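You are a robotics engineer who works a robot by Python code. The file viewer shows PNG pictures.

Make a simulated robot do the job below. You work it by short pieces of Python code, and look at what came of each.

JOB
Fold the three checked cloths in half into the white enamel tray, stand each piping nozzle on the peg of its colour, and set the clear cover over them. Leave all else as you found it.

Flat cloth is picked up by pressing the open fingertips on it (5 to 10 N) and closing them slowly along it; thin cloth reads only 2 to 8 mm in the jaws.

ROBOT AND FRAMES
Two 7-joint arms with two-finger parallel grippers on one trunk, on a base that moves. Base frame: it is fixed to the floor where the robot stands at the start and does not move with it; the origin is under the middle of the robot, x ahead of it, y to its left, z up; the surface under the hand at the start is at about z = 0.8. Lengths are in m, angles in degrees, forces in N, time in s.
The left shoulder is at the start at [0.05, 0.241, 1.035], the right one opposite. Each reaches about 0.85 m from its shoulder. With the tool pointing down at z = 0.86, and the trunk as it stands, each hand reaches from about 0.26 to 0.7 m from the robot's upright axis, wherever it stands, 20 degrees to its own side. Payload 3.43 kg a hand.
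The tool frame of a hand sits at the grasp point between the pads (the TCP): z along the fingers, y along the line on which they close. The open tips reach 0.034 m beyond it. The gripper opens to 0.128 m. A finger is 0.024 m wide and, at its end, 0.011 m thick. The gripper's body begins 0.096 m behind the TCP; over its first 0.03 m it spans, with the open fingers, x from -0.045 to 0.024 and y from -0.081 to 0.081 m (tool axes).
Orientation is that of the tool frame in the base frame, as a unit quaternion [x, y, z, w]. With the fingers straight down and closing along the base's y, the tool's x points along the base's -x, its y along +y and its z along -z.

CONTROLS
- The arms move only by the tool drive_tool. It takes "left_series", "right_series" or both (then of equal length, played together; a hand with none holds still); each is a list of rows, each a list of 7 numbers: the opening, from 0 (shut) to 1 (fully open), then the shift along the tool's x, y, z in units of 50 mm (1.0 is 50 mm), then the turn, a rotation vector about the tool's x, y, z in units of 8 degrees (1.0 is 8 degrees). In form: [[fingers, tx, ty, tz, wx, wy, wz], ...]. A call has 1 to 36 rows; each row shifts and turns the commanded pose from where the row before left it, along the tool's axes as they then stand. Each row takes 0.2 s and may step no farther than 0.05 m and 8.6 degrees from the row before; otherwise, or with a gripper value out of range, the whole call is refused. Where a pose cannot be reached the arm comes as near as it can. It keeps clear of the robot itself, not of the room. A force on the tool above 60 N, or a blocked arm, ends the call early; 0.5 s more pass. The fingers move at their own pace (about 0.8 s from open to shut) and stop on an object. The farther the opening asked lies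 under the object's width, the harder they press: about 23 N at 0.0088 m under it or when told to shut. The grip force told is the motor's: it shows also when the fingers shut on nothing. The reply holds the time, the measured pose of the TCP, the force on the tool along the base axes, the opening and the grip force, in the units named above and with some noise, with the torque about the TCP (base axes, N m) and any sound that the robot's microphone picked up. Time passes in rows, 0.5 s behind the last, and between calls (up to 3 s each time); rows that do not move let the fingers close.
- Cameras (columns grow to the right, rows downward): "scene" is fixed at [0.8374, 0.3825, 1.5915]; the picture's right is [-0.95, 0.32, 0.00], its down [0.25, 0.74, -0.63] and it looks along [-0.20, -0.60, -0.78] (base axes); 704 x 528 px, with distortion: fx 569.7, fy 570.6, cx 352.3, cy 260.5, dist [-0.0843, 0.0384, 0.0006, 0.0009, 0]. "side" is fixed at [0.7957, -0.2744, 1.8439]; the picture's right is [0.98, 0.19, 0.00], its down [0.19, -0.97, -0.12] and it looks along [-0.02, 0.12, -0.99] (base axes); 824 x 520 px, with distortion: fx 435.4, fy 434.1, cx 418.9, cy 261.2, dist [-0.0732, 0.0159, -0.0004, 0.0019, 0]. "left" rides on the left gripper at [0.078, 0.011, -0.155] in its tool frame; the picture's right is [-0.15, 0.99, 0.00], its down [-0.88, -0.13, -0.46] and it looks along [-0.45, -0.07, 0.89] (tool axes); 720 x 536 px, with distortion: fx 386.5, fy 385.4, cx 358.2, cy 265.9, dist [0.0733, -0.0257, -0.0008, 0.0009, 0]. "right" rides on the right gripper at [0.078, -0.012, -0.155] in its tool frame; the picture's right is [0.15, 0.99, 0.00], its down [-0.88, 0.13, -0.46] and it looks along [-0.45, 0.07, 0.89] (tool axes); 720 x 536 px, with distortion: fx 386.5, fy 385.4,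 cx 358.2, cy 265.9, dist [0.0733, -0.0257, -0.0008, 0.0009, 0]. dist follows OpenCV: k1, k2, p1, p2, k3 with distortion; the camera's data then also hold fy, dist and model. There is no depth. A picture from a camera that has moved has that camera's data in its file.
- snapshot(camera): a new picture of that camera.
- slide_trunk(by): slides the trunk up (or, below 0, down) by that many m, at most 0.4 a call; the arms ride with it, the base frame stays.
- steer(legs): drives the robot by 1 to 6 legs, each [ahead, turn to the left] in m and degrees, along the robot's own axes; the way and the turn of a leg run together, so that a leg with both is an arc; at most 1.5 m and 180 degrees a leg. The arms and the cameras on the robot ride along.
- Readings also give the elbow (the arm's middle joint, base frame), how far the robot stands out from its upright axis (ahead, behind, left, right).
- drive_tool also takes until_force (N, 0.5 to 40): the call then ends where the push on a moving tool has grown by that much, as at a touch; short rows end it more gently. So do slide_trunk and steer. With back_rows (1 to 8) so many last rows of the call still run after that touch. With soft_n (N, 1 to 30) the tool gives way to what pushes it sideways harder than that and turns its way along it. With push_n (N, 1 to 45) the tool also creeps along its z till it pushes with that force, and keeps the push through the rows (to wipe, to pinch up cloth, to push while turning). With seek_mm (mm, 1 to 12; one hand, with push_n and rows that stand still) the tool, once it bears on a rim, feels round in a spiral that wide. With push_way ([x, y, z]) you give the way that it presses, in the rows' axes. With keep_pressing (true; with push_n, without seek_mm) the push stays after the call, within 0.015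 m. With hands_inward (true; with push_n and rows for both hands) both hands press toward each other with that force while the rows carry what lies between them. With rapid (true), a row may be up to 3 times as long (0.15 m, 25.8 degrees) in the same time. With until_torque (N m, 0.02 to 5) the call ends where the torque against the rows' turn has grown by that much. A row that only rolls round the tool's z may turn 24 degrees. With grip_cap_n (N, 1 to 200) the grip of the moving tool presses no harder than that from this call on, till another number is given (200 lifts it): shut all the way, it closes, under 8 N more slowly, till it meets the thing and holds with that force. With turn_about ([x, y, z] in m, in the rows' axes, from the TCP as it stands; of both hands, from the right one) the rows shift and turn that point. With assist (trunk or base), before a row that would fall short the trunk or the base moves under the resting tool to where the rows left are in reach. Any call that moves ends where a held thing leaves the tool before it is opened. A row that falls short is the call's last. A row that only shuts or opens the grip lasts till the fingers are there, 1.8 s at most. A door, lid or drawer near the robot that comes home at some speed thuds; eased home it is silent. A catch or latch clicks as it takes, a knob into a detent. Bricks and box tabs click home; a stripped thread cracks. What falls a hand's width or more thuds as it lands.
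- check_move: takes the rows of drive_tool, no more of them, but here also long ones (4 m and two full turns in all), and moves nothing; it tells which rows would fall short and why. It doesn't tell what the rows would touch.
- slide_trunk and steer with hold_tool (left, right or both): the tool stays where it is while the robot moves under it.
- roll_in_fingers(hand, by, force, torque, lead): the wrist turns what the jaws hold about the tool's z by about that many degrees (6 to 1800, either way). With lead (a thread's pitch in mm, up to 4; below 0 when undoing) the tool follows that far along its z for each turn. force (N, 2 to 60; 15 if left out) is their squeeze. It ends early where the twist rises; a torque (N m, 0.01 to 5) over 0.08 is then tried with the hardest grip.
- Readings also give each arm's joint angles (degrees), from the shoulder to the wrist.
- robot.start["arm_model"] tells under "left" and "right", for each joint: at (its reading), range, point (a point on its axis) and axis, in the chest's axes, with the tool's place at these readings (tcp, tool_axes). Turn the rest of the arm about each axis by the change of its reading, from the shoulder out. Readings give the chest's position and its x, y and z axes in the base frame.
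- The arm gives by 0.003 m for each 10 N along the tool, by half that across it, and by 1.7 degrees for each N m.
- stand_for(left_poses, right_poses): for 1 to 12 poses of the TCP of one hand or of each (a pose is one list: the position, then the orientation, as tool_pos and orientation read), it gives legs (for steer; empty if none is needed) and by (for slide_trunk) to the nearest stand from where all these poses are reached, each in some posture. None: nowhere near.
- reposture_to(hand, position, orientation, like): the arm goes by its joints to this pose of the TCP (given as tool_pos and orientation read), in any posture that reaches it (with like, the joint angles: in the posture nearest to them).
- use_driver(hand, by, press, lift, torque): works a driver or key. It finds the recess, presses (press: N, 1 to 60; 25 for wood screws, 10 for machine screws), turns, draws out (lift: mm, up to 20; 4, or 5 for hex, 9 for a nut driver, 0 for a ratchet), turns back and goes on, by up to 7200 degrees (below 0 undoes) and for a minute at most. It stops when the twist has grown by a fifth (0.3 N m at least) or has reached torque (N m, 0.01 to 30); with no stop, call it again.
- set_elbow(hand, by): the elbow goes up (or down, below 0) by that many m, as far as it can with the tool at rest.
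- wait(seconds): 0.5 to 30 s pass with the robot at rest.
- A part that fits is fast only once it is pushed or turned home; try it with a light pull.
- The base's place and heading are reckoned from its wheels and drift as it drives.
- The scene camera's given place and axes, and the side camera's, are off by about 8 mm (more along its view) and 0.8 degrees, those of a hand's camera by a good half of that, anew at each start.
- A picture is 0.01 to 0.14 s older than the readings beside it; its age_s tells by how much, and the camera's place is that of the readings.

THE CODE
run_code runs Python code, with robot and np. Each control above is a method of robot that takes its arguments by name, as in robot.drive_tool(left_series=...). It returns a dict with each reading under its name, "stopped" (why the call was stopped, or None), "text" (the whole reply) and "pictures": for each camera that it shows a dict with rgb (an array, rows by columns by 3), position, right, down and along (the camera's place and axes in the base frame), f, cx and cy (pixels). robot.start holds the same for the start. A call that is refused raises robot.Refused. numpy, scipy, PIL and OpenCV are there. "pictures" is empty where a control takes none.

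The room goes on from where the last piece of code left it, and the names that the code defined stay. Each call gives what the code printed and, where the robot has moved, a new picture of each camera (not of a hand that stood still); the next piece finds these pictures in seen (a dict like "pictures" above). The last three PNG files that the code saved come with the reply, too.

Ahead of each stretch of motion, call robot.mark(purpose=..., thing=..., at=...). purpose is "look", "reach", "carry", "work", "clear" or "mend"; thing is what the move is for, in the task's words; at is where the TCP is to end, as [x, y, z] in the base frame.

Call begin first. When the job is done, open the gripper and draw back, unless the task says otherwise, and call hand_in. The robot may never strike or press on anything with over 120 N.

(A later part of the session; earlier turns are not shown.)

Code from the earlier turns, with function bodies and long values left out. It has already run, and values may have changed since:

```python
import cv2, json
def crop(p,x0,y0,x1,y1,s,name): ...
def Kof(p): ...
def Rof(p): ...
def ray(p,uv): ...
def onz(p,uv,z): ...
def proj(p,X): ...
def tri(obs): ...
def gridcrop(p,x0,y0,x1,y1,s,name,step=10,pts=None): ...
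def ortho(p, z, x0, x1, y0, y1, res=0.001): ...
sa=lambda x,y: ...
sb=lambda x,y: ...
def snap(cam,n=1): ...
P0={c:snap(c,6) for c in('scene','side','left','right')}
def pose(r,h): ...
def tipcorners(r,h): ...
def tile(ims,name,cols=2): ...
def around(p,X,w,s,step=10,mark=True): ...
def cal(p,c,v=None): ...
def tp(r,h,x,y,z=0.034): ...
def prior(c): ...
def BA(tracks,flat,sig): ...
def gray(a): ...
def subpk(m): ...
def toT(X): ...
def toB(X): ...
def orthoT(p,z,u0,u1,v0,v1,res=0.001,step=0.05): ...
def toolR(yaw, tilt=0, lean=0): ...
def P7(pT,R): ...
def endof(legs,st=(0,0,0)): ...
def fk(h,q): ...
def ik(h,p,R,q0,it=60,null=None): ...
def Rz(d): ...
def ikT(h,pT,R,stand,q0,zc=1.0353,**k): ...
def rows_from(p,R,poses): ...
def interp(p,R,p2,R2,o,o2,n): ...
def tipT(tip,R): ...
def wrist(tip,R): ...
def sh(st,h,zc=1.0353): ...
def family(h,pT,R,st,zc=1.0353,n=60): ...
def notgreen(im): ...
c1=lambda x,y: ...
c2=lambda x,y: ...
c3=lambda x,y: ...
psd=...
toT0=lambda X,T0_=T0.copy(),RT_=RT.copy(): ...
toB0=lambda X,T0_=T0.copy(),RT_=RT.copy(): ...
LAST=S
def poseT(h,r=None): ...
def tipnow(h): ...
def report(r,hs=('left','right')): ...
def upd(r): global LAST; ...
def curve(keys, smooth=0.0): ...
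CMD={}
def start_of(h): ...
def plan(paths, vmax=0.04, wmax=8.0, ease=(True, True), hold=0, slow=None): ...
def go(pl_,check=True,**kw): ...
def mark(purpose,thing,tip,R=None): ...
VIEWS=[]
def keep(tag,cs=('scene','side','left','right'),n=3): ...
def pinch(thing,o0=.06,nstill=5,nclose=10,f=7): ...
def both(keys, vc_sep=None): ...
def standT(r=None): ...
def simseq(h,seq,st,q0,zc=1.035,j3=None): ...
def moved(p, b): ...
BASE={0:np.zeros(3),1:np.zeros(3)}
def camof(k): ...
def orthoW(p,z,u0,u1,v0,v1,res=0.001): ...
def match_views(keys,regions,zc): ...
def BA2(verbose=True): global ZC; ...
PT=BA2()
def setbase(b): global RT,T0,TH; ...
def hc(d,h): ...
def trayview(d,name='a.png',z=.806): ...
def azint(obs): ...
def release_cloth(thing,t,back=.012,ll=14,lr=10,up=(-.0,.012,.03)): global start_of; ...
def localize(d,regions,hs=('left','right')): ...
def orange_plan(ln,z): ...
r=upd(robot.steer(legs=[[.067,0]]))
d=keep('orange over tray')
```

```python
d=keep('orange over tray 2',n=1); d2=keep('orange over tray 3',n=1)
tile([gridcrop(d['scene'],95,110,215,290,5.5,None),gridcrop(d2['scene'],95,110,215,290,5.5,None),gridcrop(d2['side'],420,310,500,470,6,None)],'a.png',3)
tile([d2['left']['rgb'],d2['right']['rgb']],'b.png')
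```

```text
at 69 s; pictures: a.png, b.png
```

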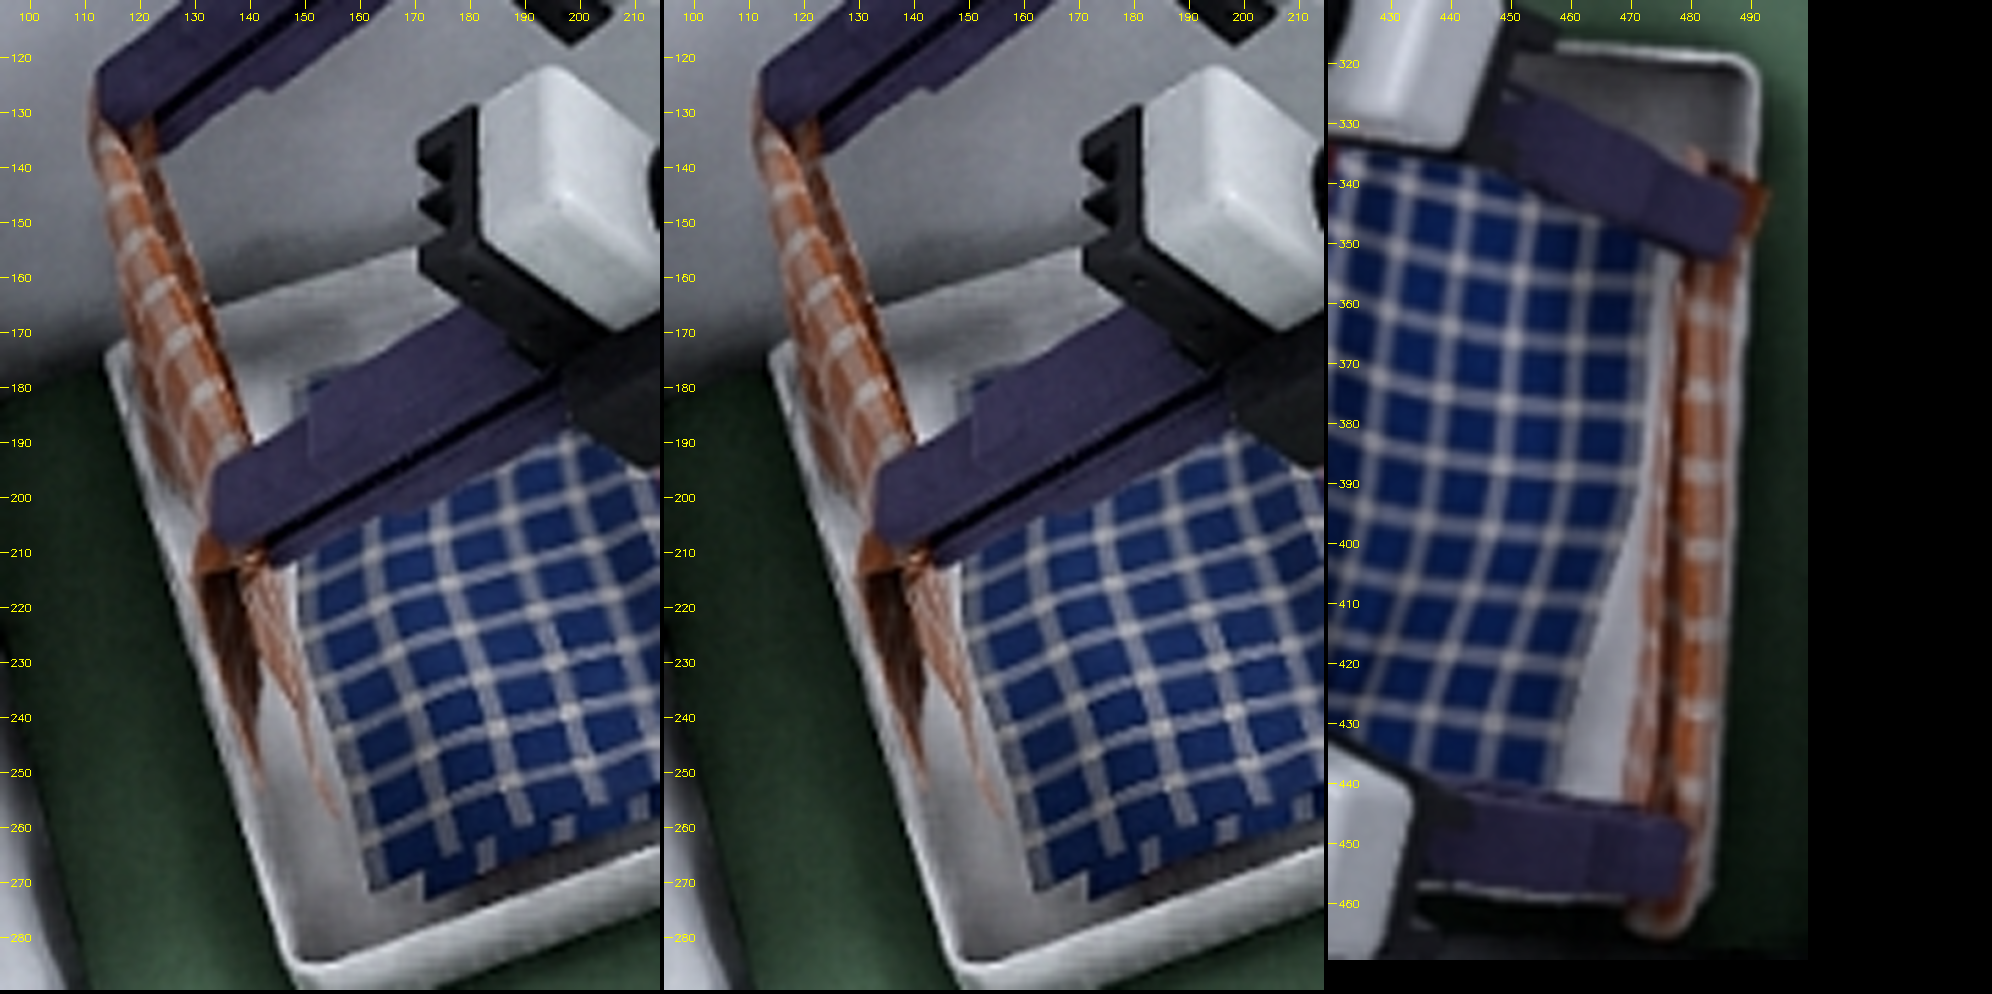

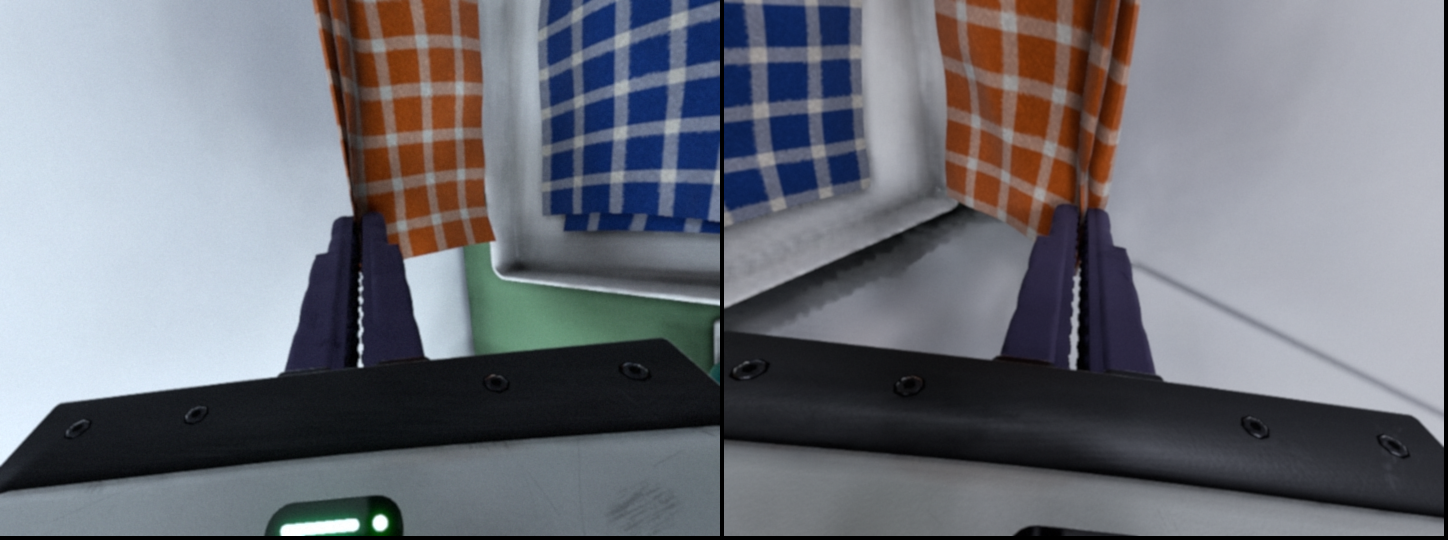

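```python
scn=cal(d2['scene'],'scene')
X,e=tri([(hc(d2,'left'),(495,240)),(scn,(155,259))]); X=toT0(X); print('near flap',X,e)
for z in(.85,.857,.865,.87): print('far flap corner',toT0(onz(scn,(142.5,254),z)),'mid hem',toT0(onz(scn,(121,190),z)),toT0(onz(scn,(126,198),z)))
pl_=plan(both([(.2,.507,.188,.932,61,18,12,0,.2035),(.32,.501,.188,.916,60,18,12,0,.2035),(.52,.480,.188,.902,56,18,12,0,.2035),(.76,.451,.188,.874,49,17,13,0,.2035),(1,.424,.188,.843,42,16,13,0,.2035)]),vmax=.018,wmax=5)
for j3 in(-107,-115): print(simseq('right',pl_[2]['right'],standT(),LAST['right_joint angles'],j3=j3)[:,10])
```

```text
near flap [0.525  0.31   0.8541] [array([-0.1, -0.1]), array([0., 0.])]
far flap corner [0.5424 0.2857 0.85  ] mid hem [0.546  0.1105 0.85  ] [0.5415 0.1364 0.85  ]
far flap corner [0.5419 0.2923 0.857 ] mid hem [0.5454 0.1187 0.857 ] [0.5409 0.1444 0.857 ]
far flap corner [0.5412 0.2999 0.865 ] mid hem [0.5447 0.1282 0.865 ] [0.5402 0.1536 0.865 ]
far flap corner [0.5408 0.3047 0.87  ] mid hem [0.5442 0.1341 0.87  ] [0.5398 0.1593 0.87  ]
[0.1542 0.1394 0.1316 0.124  0.1149 0.1101 0.1072 0.1044 0.1025 0.1018]
[0.1576 0.1434 0.1358 0.1285 0.1197 0.1152 0.1124 0.1096 0.1077 0.107 ]
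at 69 s; pictures: none, as the robot has not moved
```

```python
mark('work','orange checked cloth',[.424,.29,.843],toolR(270,42,-16))
r=go(pl_)
d=keep('orange laid',n=2); trayview(d,z=.812)
```

```text
t 71.5 stopped None base [0.1434, -0.1451, -11.9] chest z 1.036
left tip [0.426  0.2892 0.8432] z [ 0.639 -0.279 -0.717] open 0.0034 grip 22.6 F [-0.6, -1.3, 1.0] q [100.1, -1.5, -109.4, 56.2, -110.4, 54.2, -7.8] elbow [0.143 0.64  1.084]
right tip [0.4222 0.0862 0.8433] z [ 0.656 -0.224 -0.721] open 0.0036 grip 8.5 F [-0.1, 1.3, 1.5] q [103.6, 23.7, -119.0, 58.1, -97.6, 42.1, -57.6] elbow [-0.048  0.109  1.095]
["left joints allow a turn about the tool's z of: [160.0, -200.0]", "right joints allow a turn about the tool's z of: [230.0, -110.0]"]
at 72 s; pictures: scene, right, left, side, a.png
```

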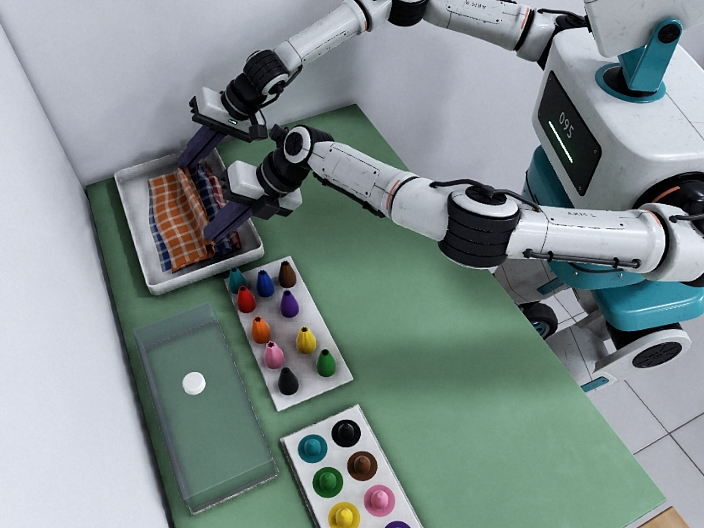

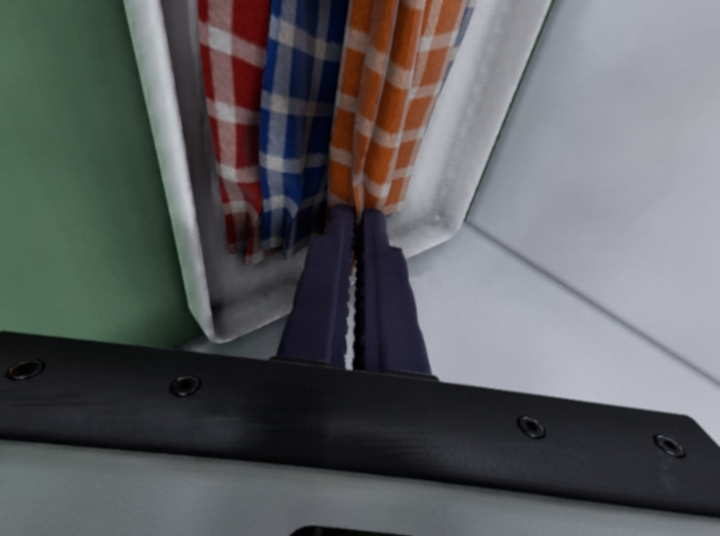

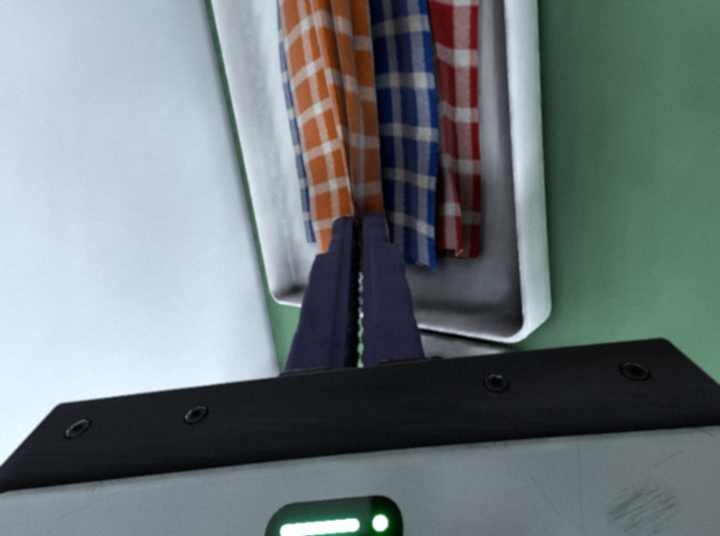

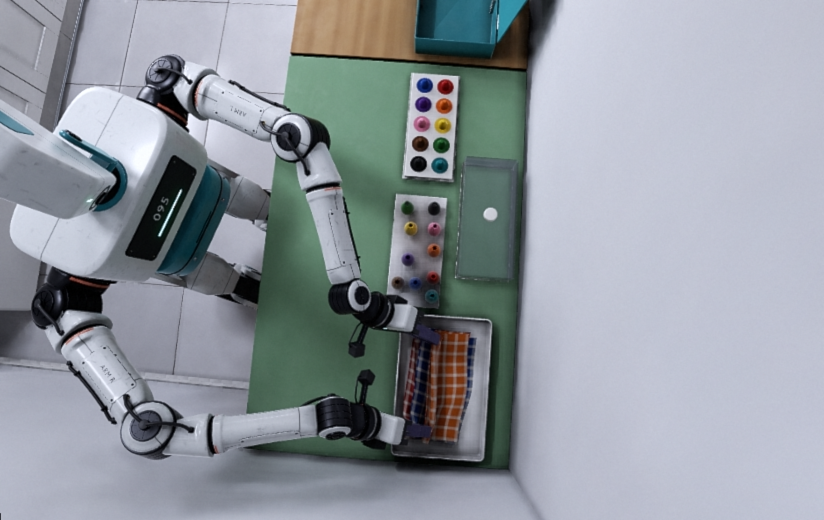

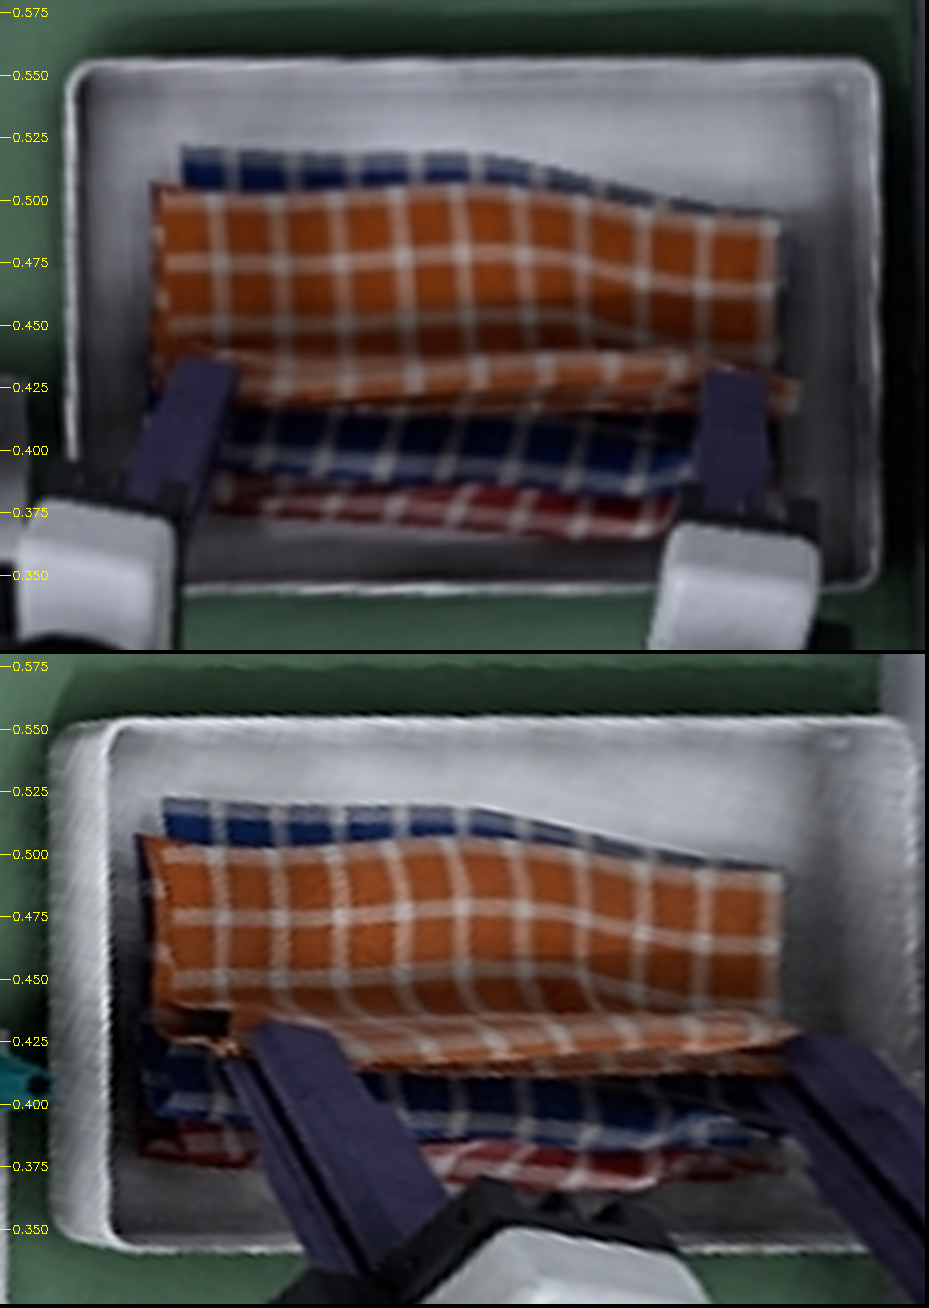

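```python
r=release_cloth('orange checked cloth',42,back=.014,ll=16,lr=13,up=(0,.015,.03))
d=keep('orange released'); trayview(d,z=.814); gridcrop(d['scene'],130,135,260,290,8,'b.png');
```

```text
elbow [0.0923 0.0857 0.0838 0.0906 0.1028 0.111 ]
t 74.6 stopped None base [0.1434, -0.1451, -11.9] chest z 1.0351
left tip [0.3787 0.3189 0.9105] z [ 0.534 -0.28  -0.798] open 0.0304 grip 0.0 F [-1.0, 0.2, 0.2] q [108.5, 6.0, -102.4, 67.2, -99.1, 64.8, -11.3] elbow [0.145 0.681 1.129]
right tip [0.3741 0.113  0.911 ] z [ 0.546 -0.225 -0.807] open 0.0307 grip 0.1 F [0.2, 0.4, 0.5] q [114.4, 24.9, -117.8, 64.9, -88.4, 57.8, -61.8] elbow [-0.066  0.11   1.146]
["left joints allow a turn about the tool's z of: [160.0, -210.0]", "right joints allow a turn about the tool's z of: [230.0, -110.0]"]
at 75 s; pictures: scene, right, left, side, a.png, b.png
```

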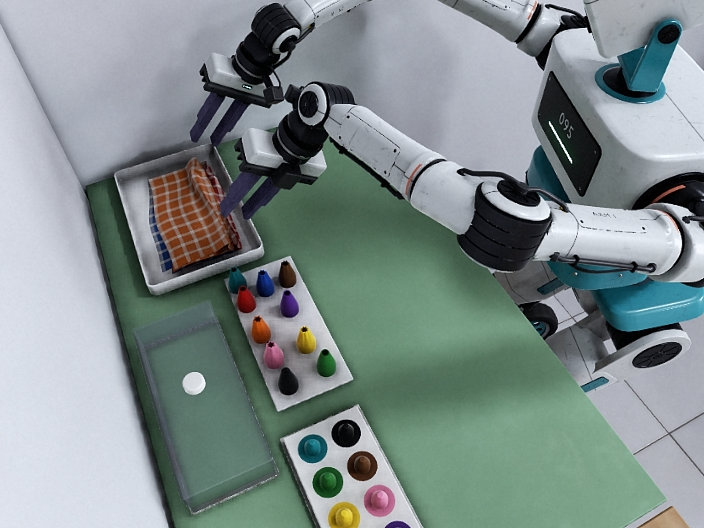

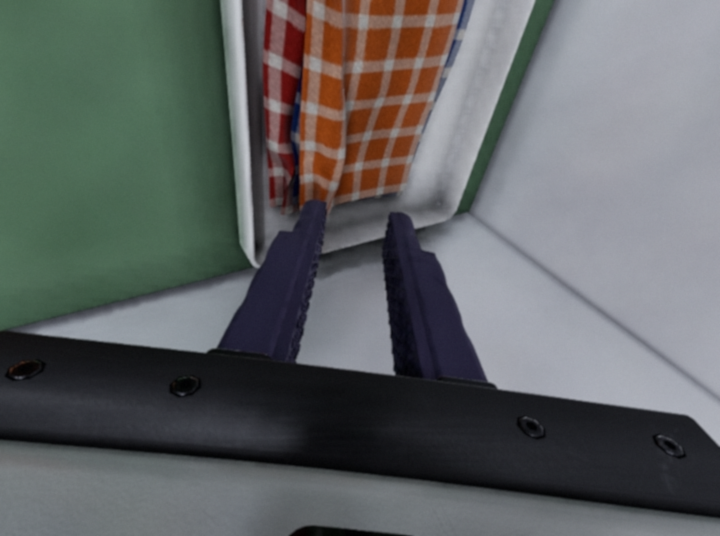

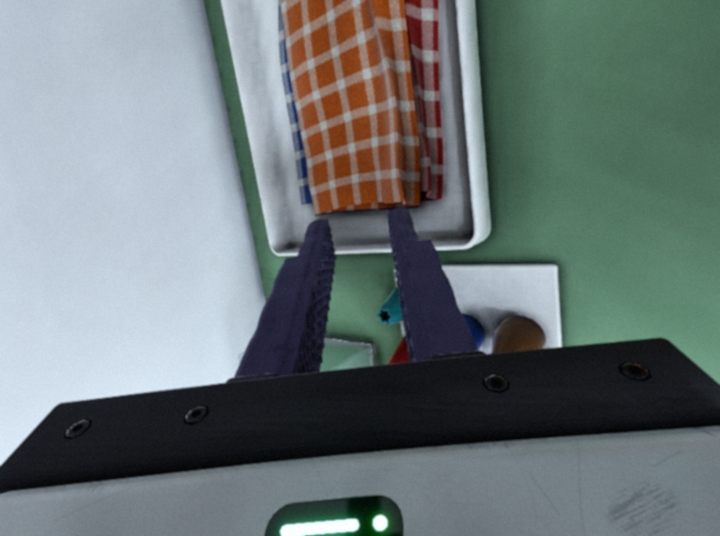

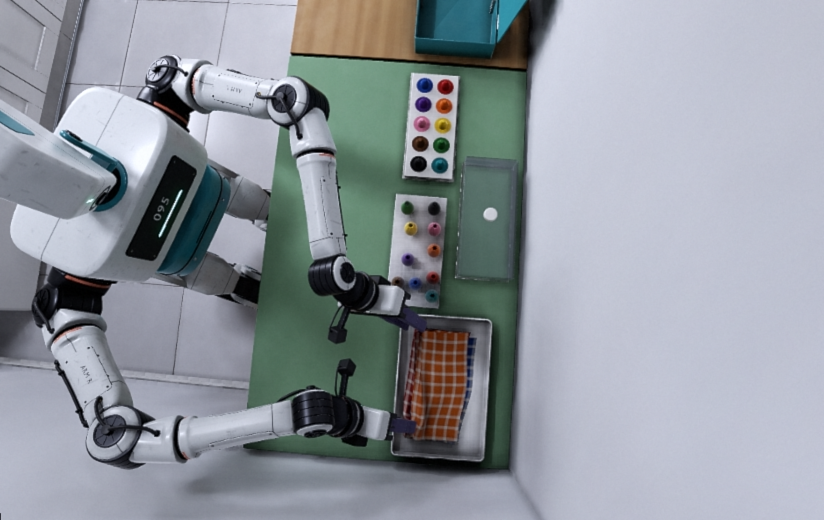

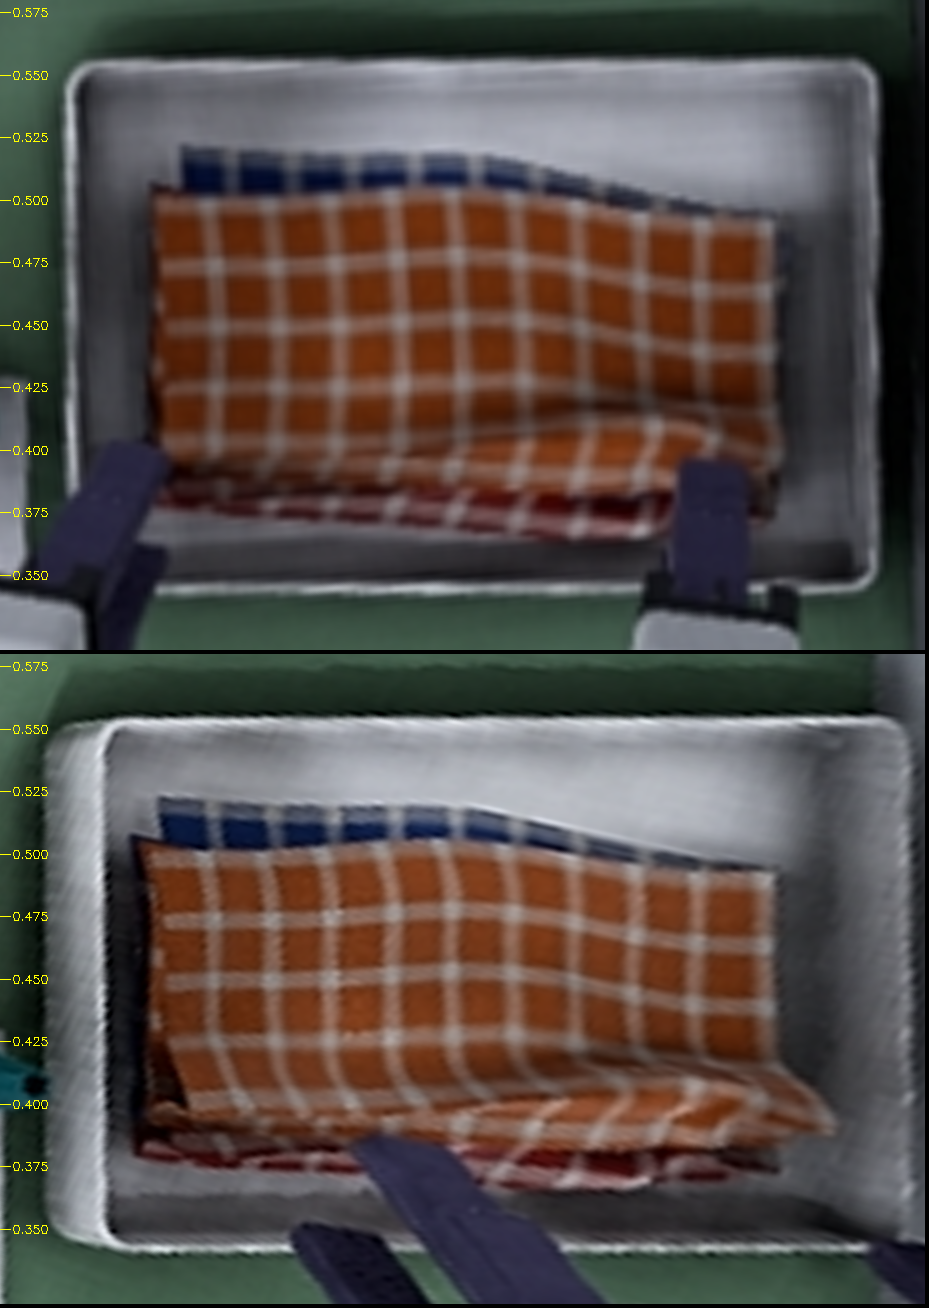

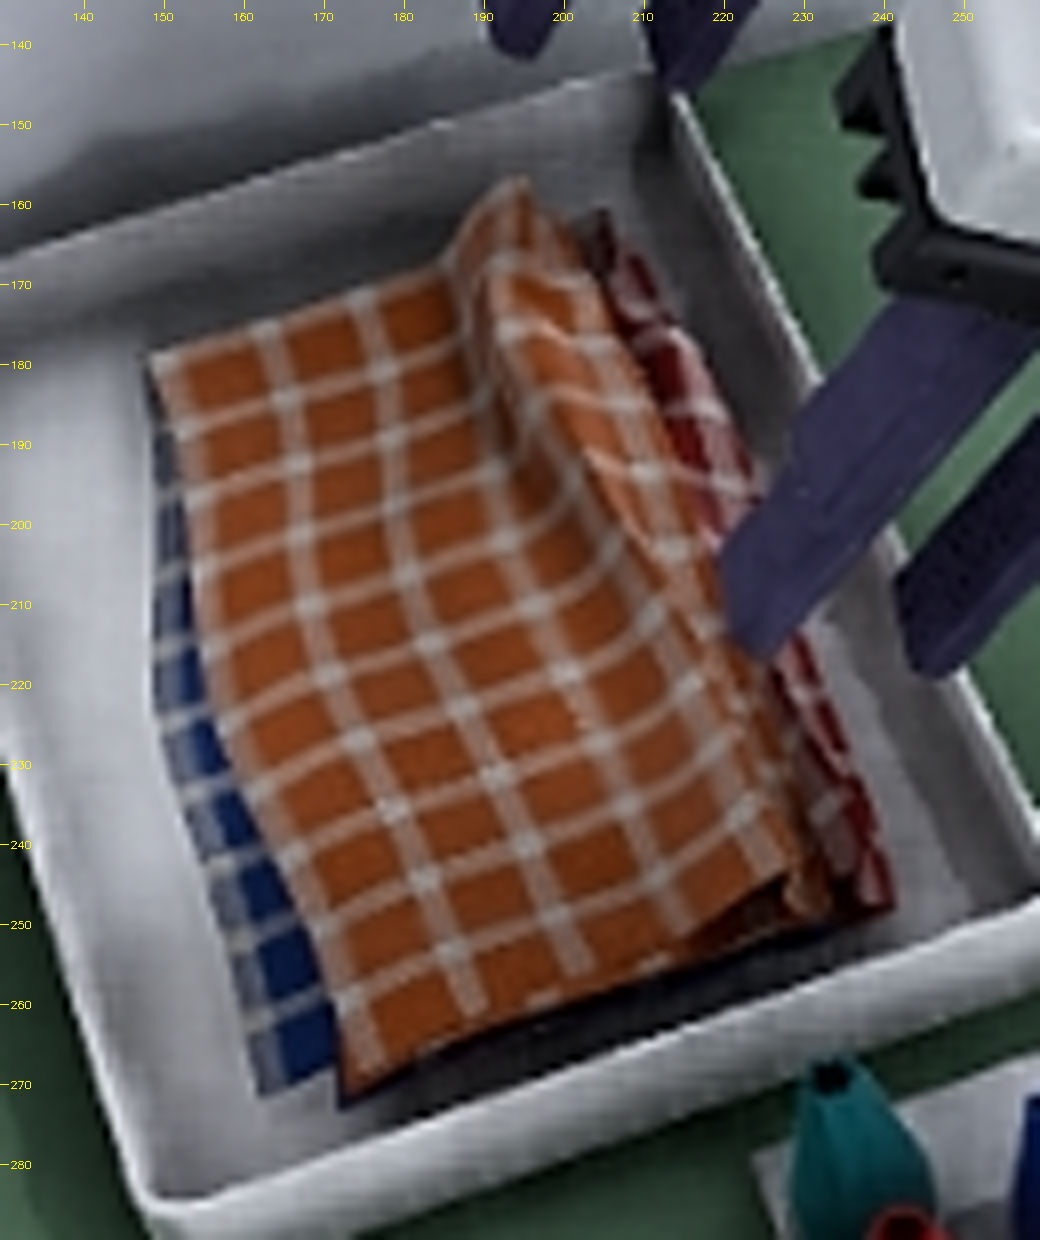

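```python
d=keep('orange released 2',n=4)
BASE[3]=BASE[2].copy()
tile([gridcrop(d['scene'],140,150,230,240,9,None),gridcrop(d['side'],395,370,485,460,9,None),gridcrop(d['right'],250,0,470,220,3.7,None,20),gridcrop(d['left'],260,0,480,220,3.7,None,20)],'a.png')
```

```text
at 75 s; pictures: a.png
```

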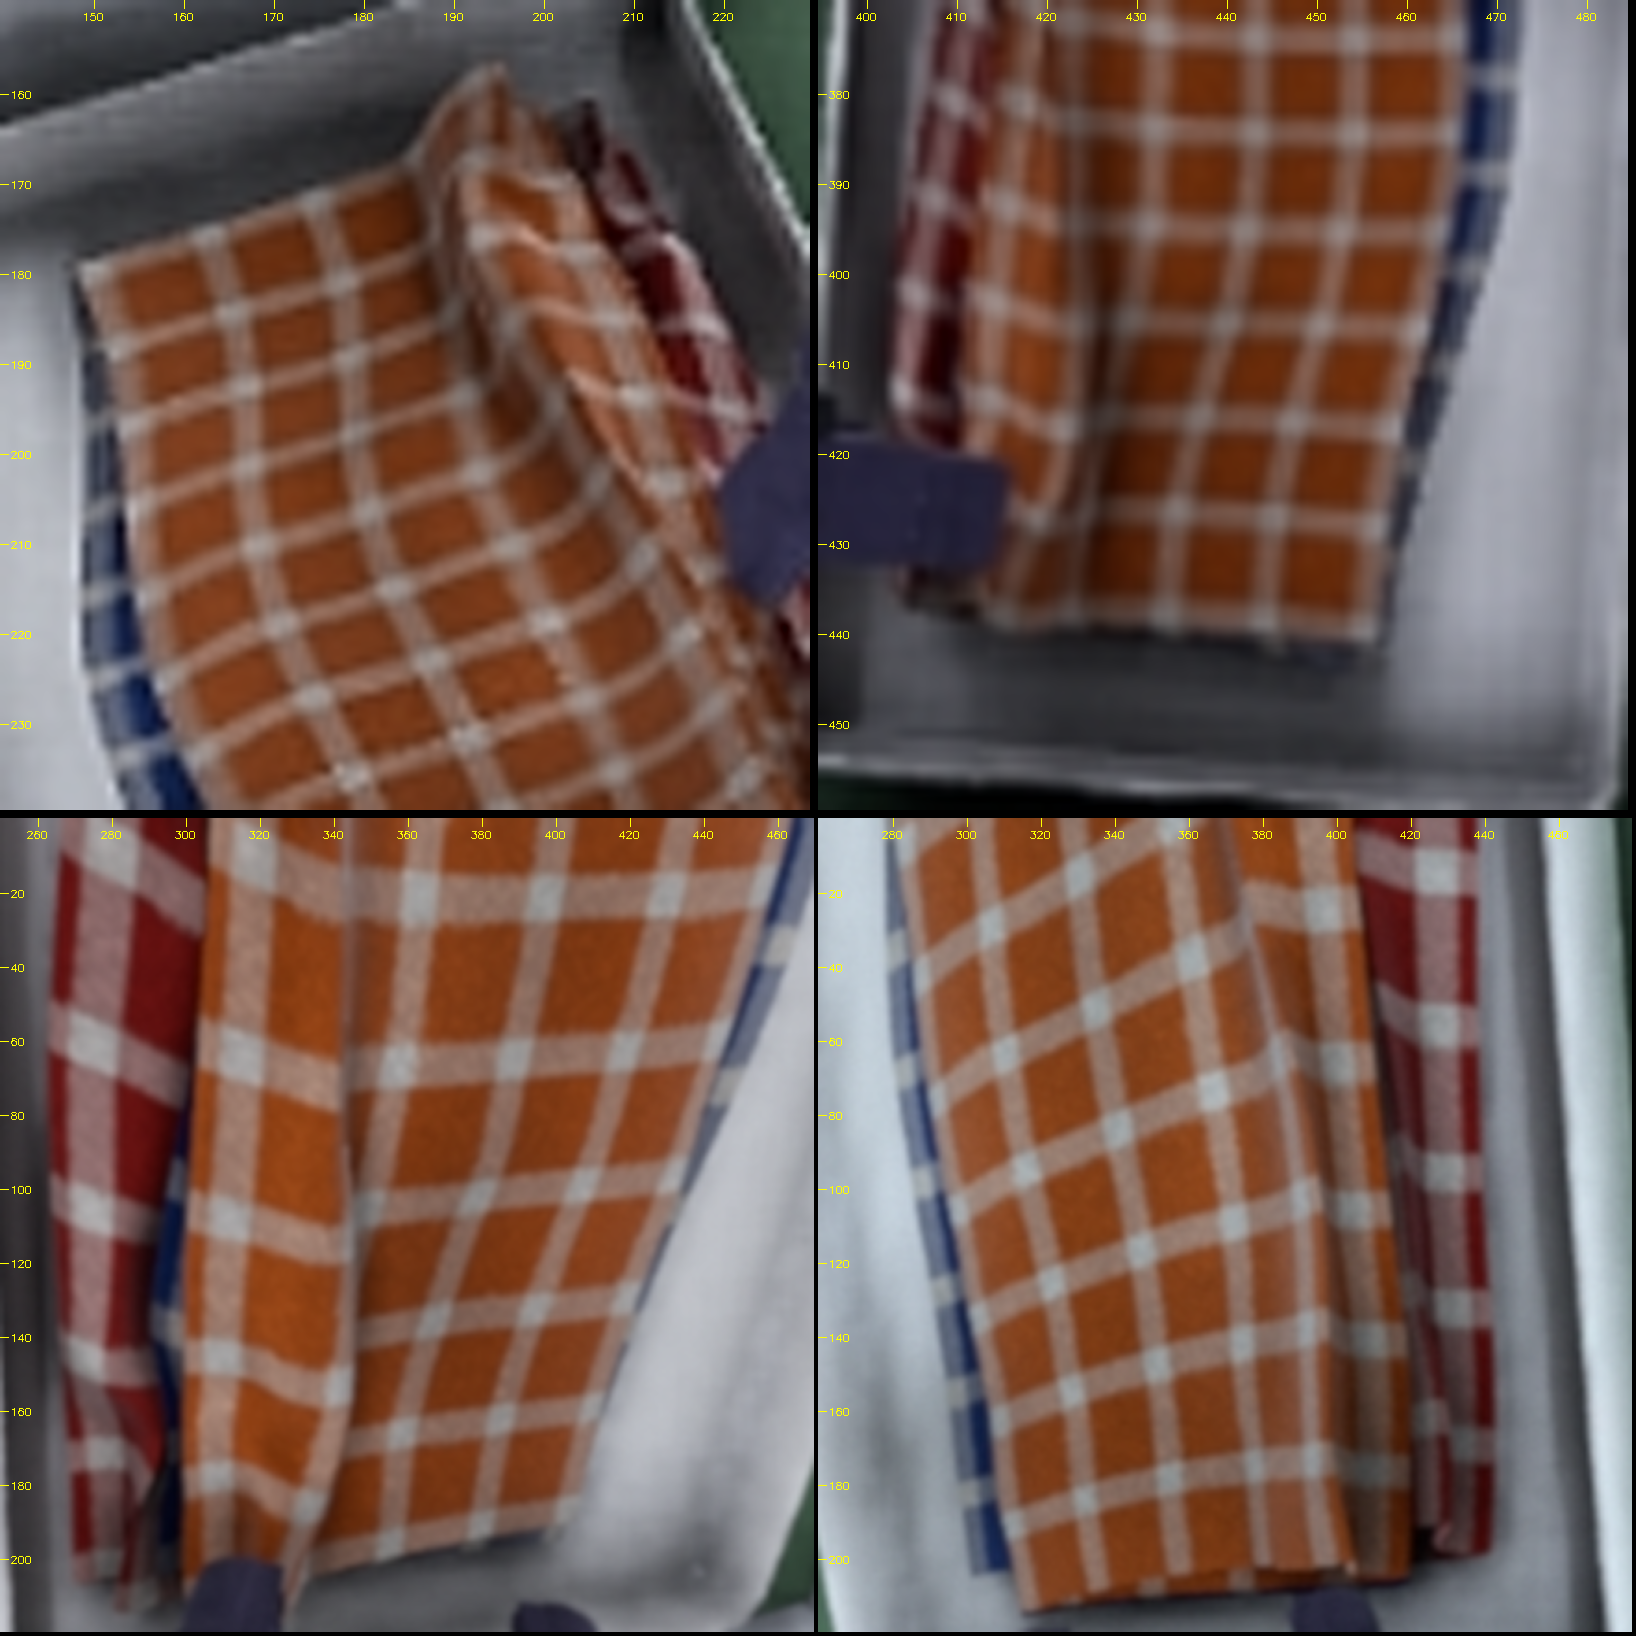

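```python
scn,sdd,rr,ll=cal(d['scene'],'scene'),cal(d['side'],'side'),hc(d,'right'),hc(d,'left')
for name,obs in{'hem':[(scn,(152.7,196.8)),(sdd,(458,417.3)),(rr,(419,130))],'s1':[(scn,(166.7,192.7)),(sdd,(447.7,416.6)),(rr,(394,133))],'s2':[(scn,(178.7,189)),(sdd,(437,416.3)),(rr,(367,135.5))],
 's4 ridge':[(scn,(193.5,175.5)),(sdd,(421.7,417)),(rr,(341,152))],'s5':[(scn,(205.5,178)),(sdd,(413.5,414)),(rr,(309.5,144.5))],
 's4 ridge b':[(scn,(192.5,167.5)),(sdd,(419,427.8)),(rr,(332.5,185))],'s5b':[(sdd,(414,403)),(scn,(208,186)),(rr,(311,108))],'red':[(scn,(218,186)),(sdd,(405,402)),(rr,(274,106))]}.items():
    X,e=tri(obs); print(name,toT0(X),e,'2cam',toT0(tri(obs[:2])[0]))
```

```text
hem [0.494  0.113  0.8116] [array([ 0.9, -0.2]), array([0.7, 0.1]), array([-0.1, -0.1])] 2cam [0.494  0.1129 0.8115]
s1 [0.4683 0.1132 0.8117] [array([-0.3, -0.1]), array([-0.1, -0. ]), array([-0.4, -0.5])] 2cam [0.4682 0.113  0.8111]
s2 [0.444  0.1122 0.8103] [array([-0.3, -0.1]), array([-0.1, -0.2]), array([-0.5,  0.2])] 2cam [0.4439 0.1116 0.8094]
s4 ridge [0.4086 0.1131 0.8326] [array([-0.2, -0. ]), array([-0. , -0.2]), array([-0.4,  0.6])] 2cam [0.4085 0.1125 0.8319]
s5 [0.3892 0.1161 0.8213] [array([-1.1, -0.4]), array([-0.3, -0.4]), array([-2. , -0.7])] 2cam [0.3886 0.115  0.8188]
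s4 ridge b [0.4044 0.0891 0.8327] [array([-0.3, -0.1]), array([ 0. , -0.3]), array([-0.9,  0.3])] 2cam [0.4041 0.0881 0.8314]
s5b [0.3896 0.1396 0.82  ] [array([0.1, 0. ]), array([-0.4, -0.4]), array([-1.6, -1.6])] 2cam [0.3892 0.1394 0.8185]
red [0.3696 0.138  0.81  ] [array([ 0.1, -0.4]), array([0.4, 0.2]), array([-1.4, -1.7])] 2cam [0.3693 0.1381 0.8091]
at 75 s; pictures: none, as the robot has not moved
```

```python
dv={t:dd for t,dd,_ in VIEWS}
def hv(tag,h,b): return moved(cal(dv[tag][h],h),BASE[b])
def rings(p,c,prof,x0,y0,x1,y1,s):
    im=gridcrop(p,x0,y0,x1,y1,s,None,20)
    for cc in c:
      for rad,z in prof:
        a=np.linspace(0,2*np.pi,40); uv=proj(p,toB0(np.stack([cc[0]+rad*np.cos(a),cc[1]+rad*np.sin(a),z+0*a],1)))
        for u,v in uv: cv2.circle(im,(int(round((u-x0+.5)*s-.5)),int(round((v-y0+.5)*s-.5))),1,(0,255,255),-1)
    return im
prof=[(.015,.802),(.015,.817),(.006,.852)]
a=rings(hv('red lifted','right',0),[PT['tip green'],PT['tip pink'],PT['tip black']],prof,395,220,495,320,8)
b=rings(hv('at B','right',1),[PT['tip red'],PT['tip orange'],PT['tip teal']],prof,350,20,470,220,4)
PEG={k:toT0(onz(cal(P0['side'],'side'),c3(*psd[k]),.809)) for k in psd}
pp=[(.02,.809),(.01,.809),(.01,.821),(.001,.835)]
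c=rings(hv('red lifted','right',0),[PEG['brown'],PEG['teal'],PEG['yellow']],pp,405,10,585,200,4.4)
e=rings(hv('red lifted','left',0),[PEG['red'],PEG['purple'],PEG['yellow']],pp,160,40,330,225,4.4)
tile([a,b,c,e],'a.png')
tile([gridcrop(dv['red hover']['right'],600,160,720,370,4,None,20),gridcrop(dv['red hover']['left'],0,130,120,350,4,None,20),gridcrop(dv['blue hover']['right'],600,130,720,340,4,None,20),gridcrop(dv['blue hover']['left'],0,220,160,440,4,None,20)],'b.png',4)
tile([gridcrop(dv['red lifted']['right'],455,135,665,385,4,None,20),gridcrop(dv['at B']['left'],95,0,345,320,3.2,None,20)],'c.png')
```

```text
at 75 s; pictures: a.png, c.png
```

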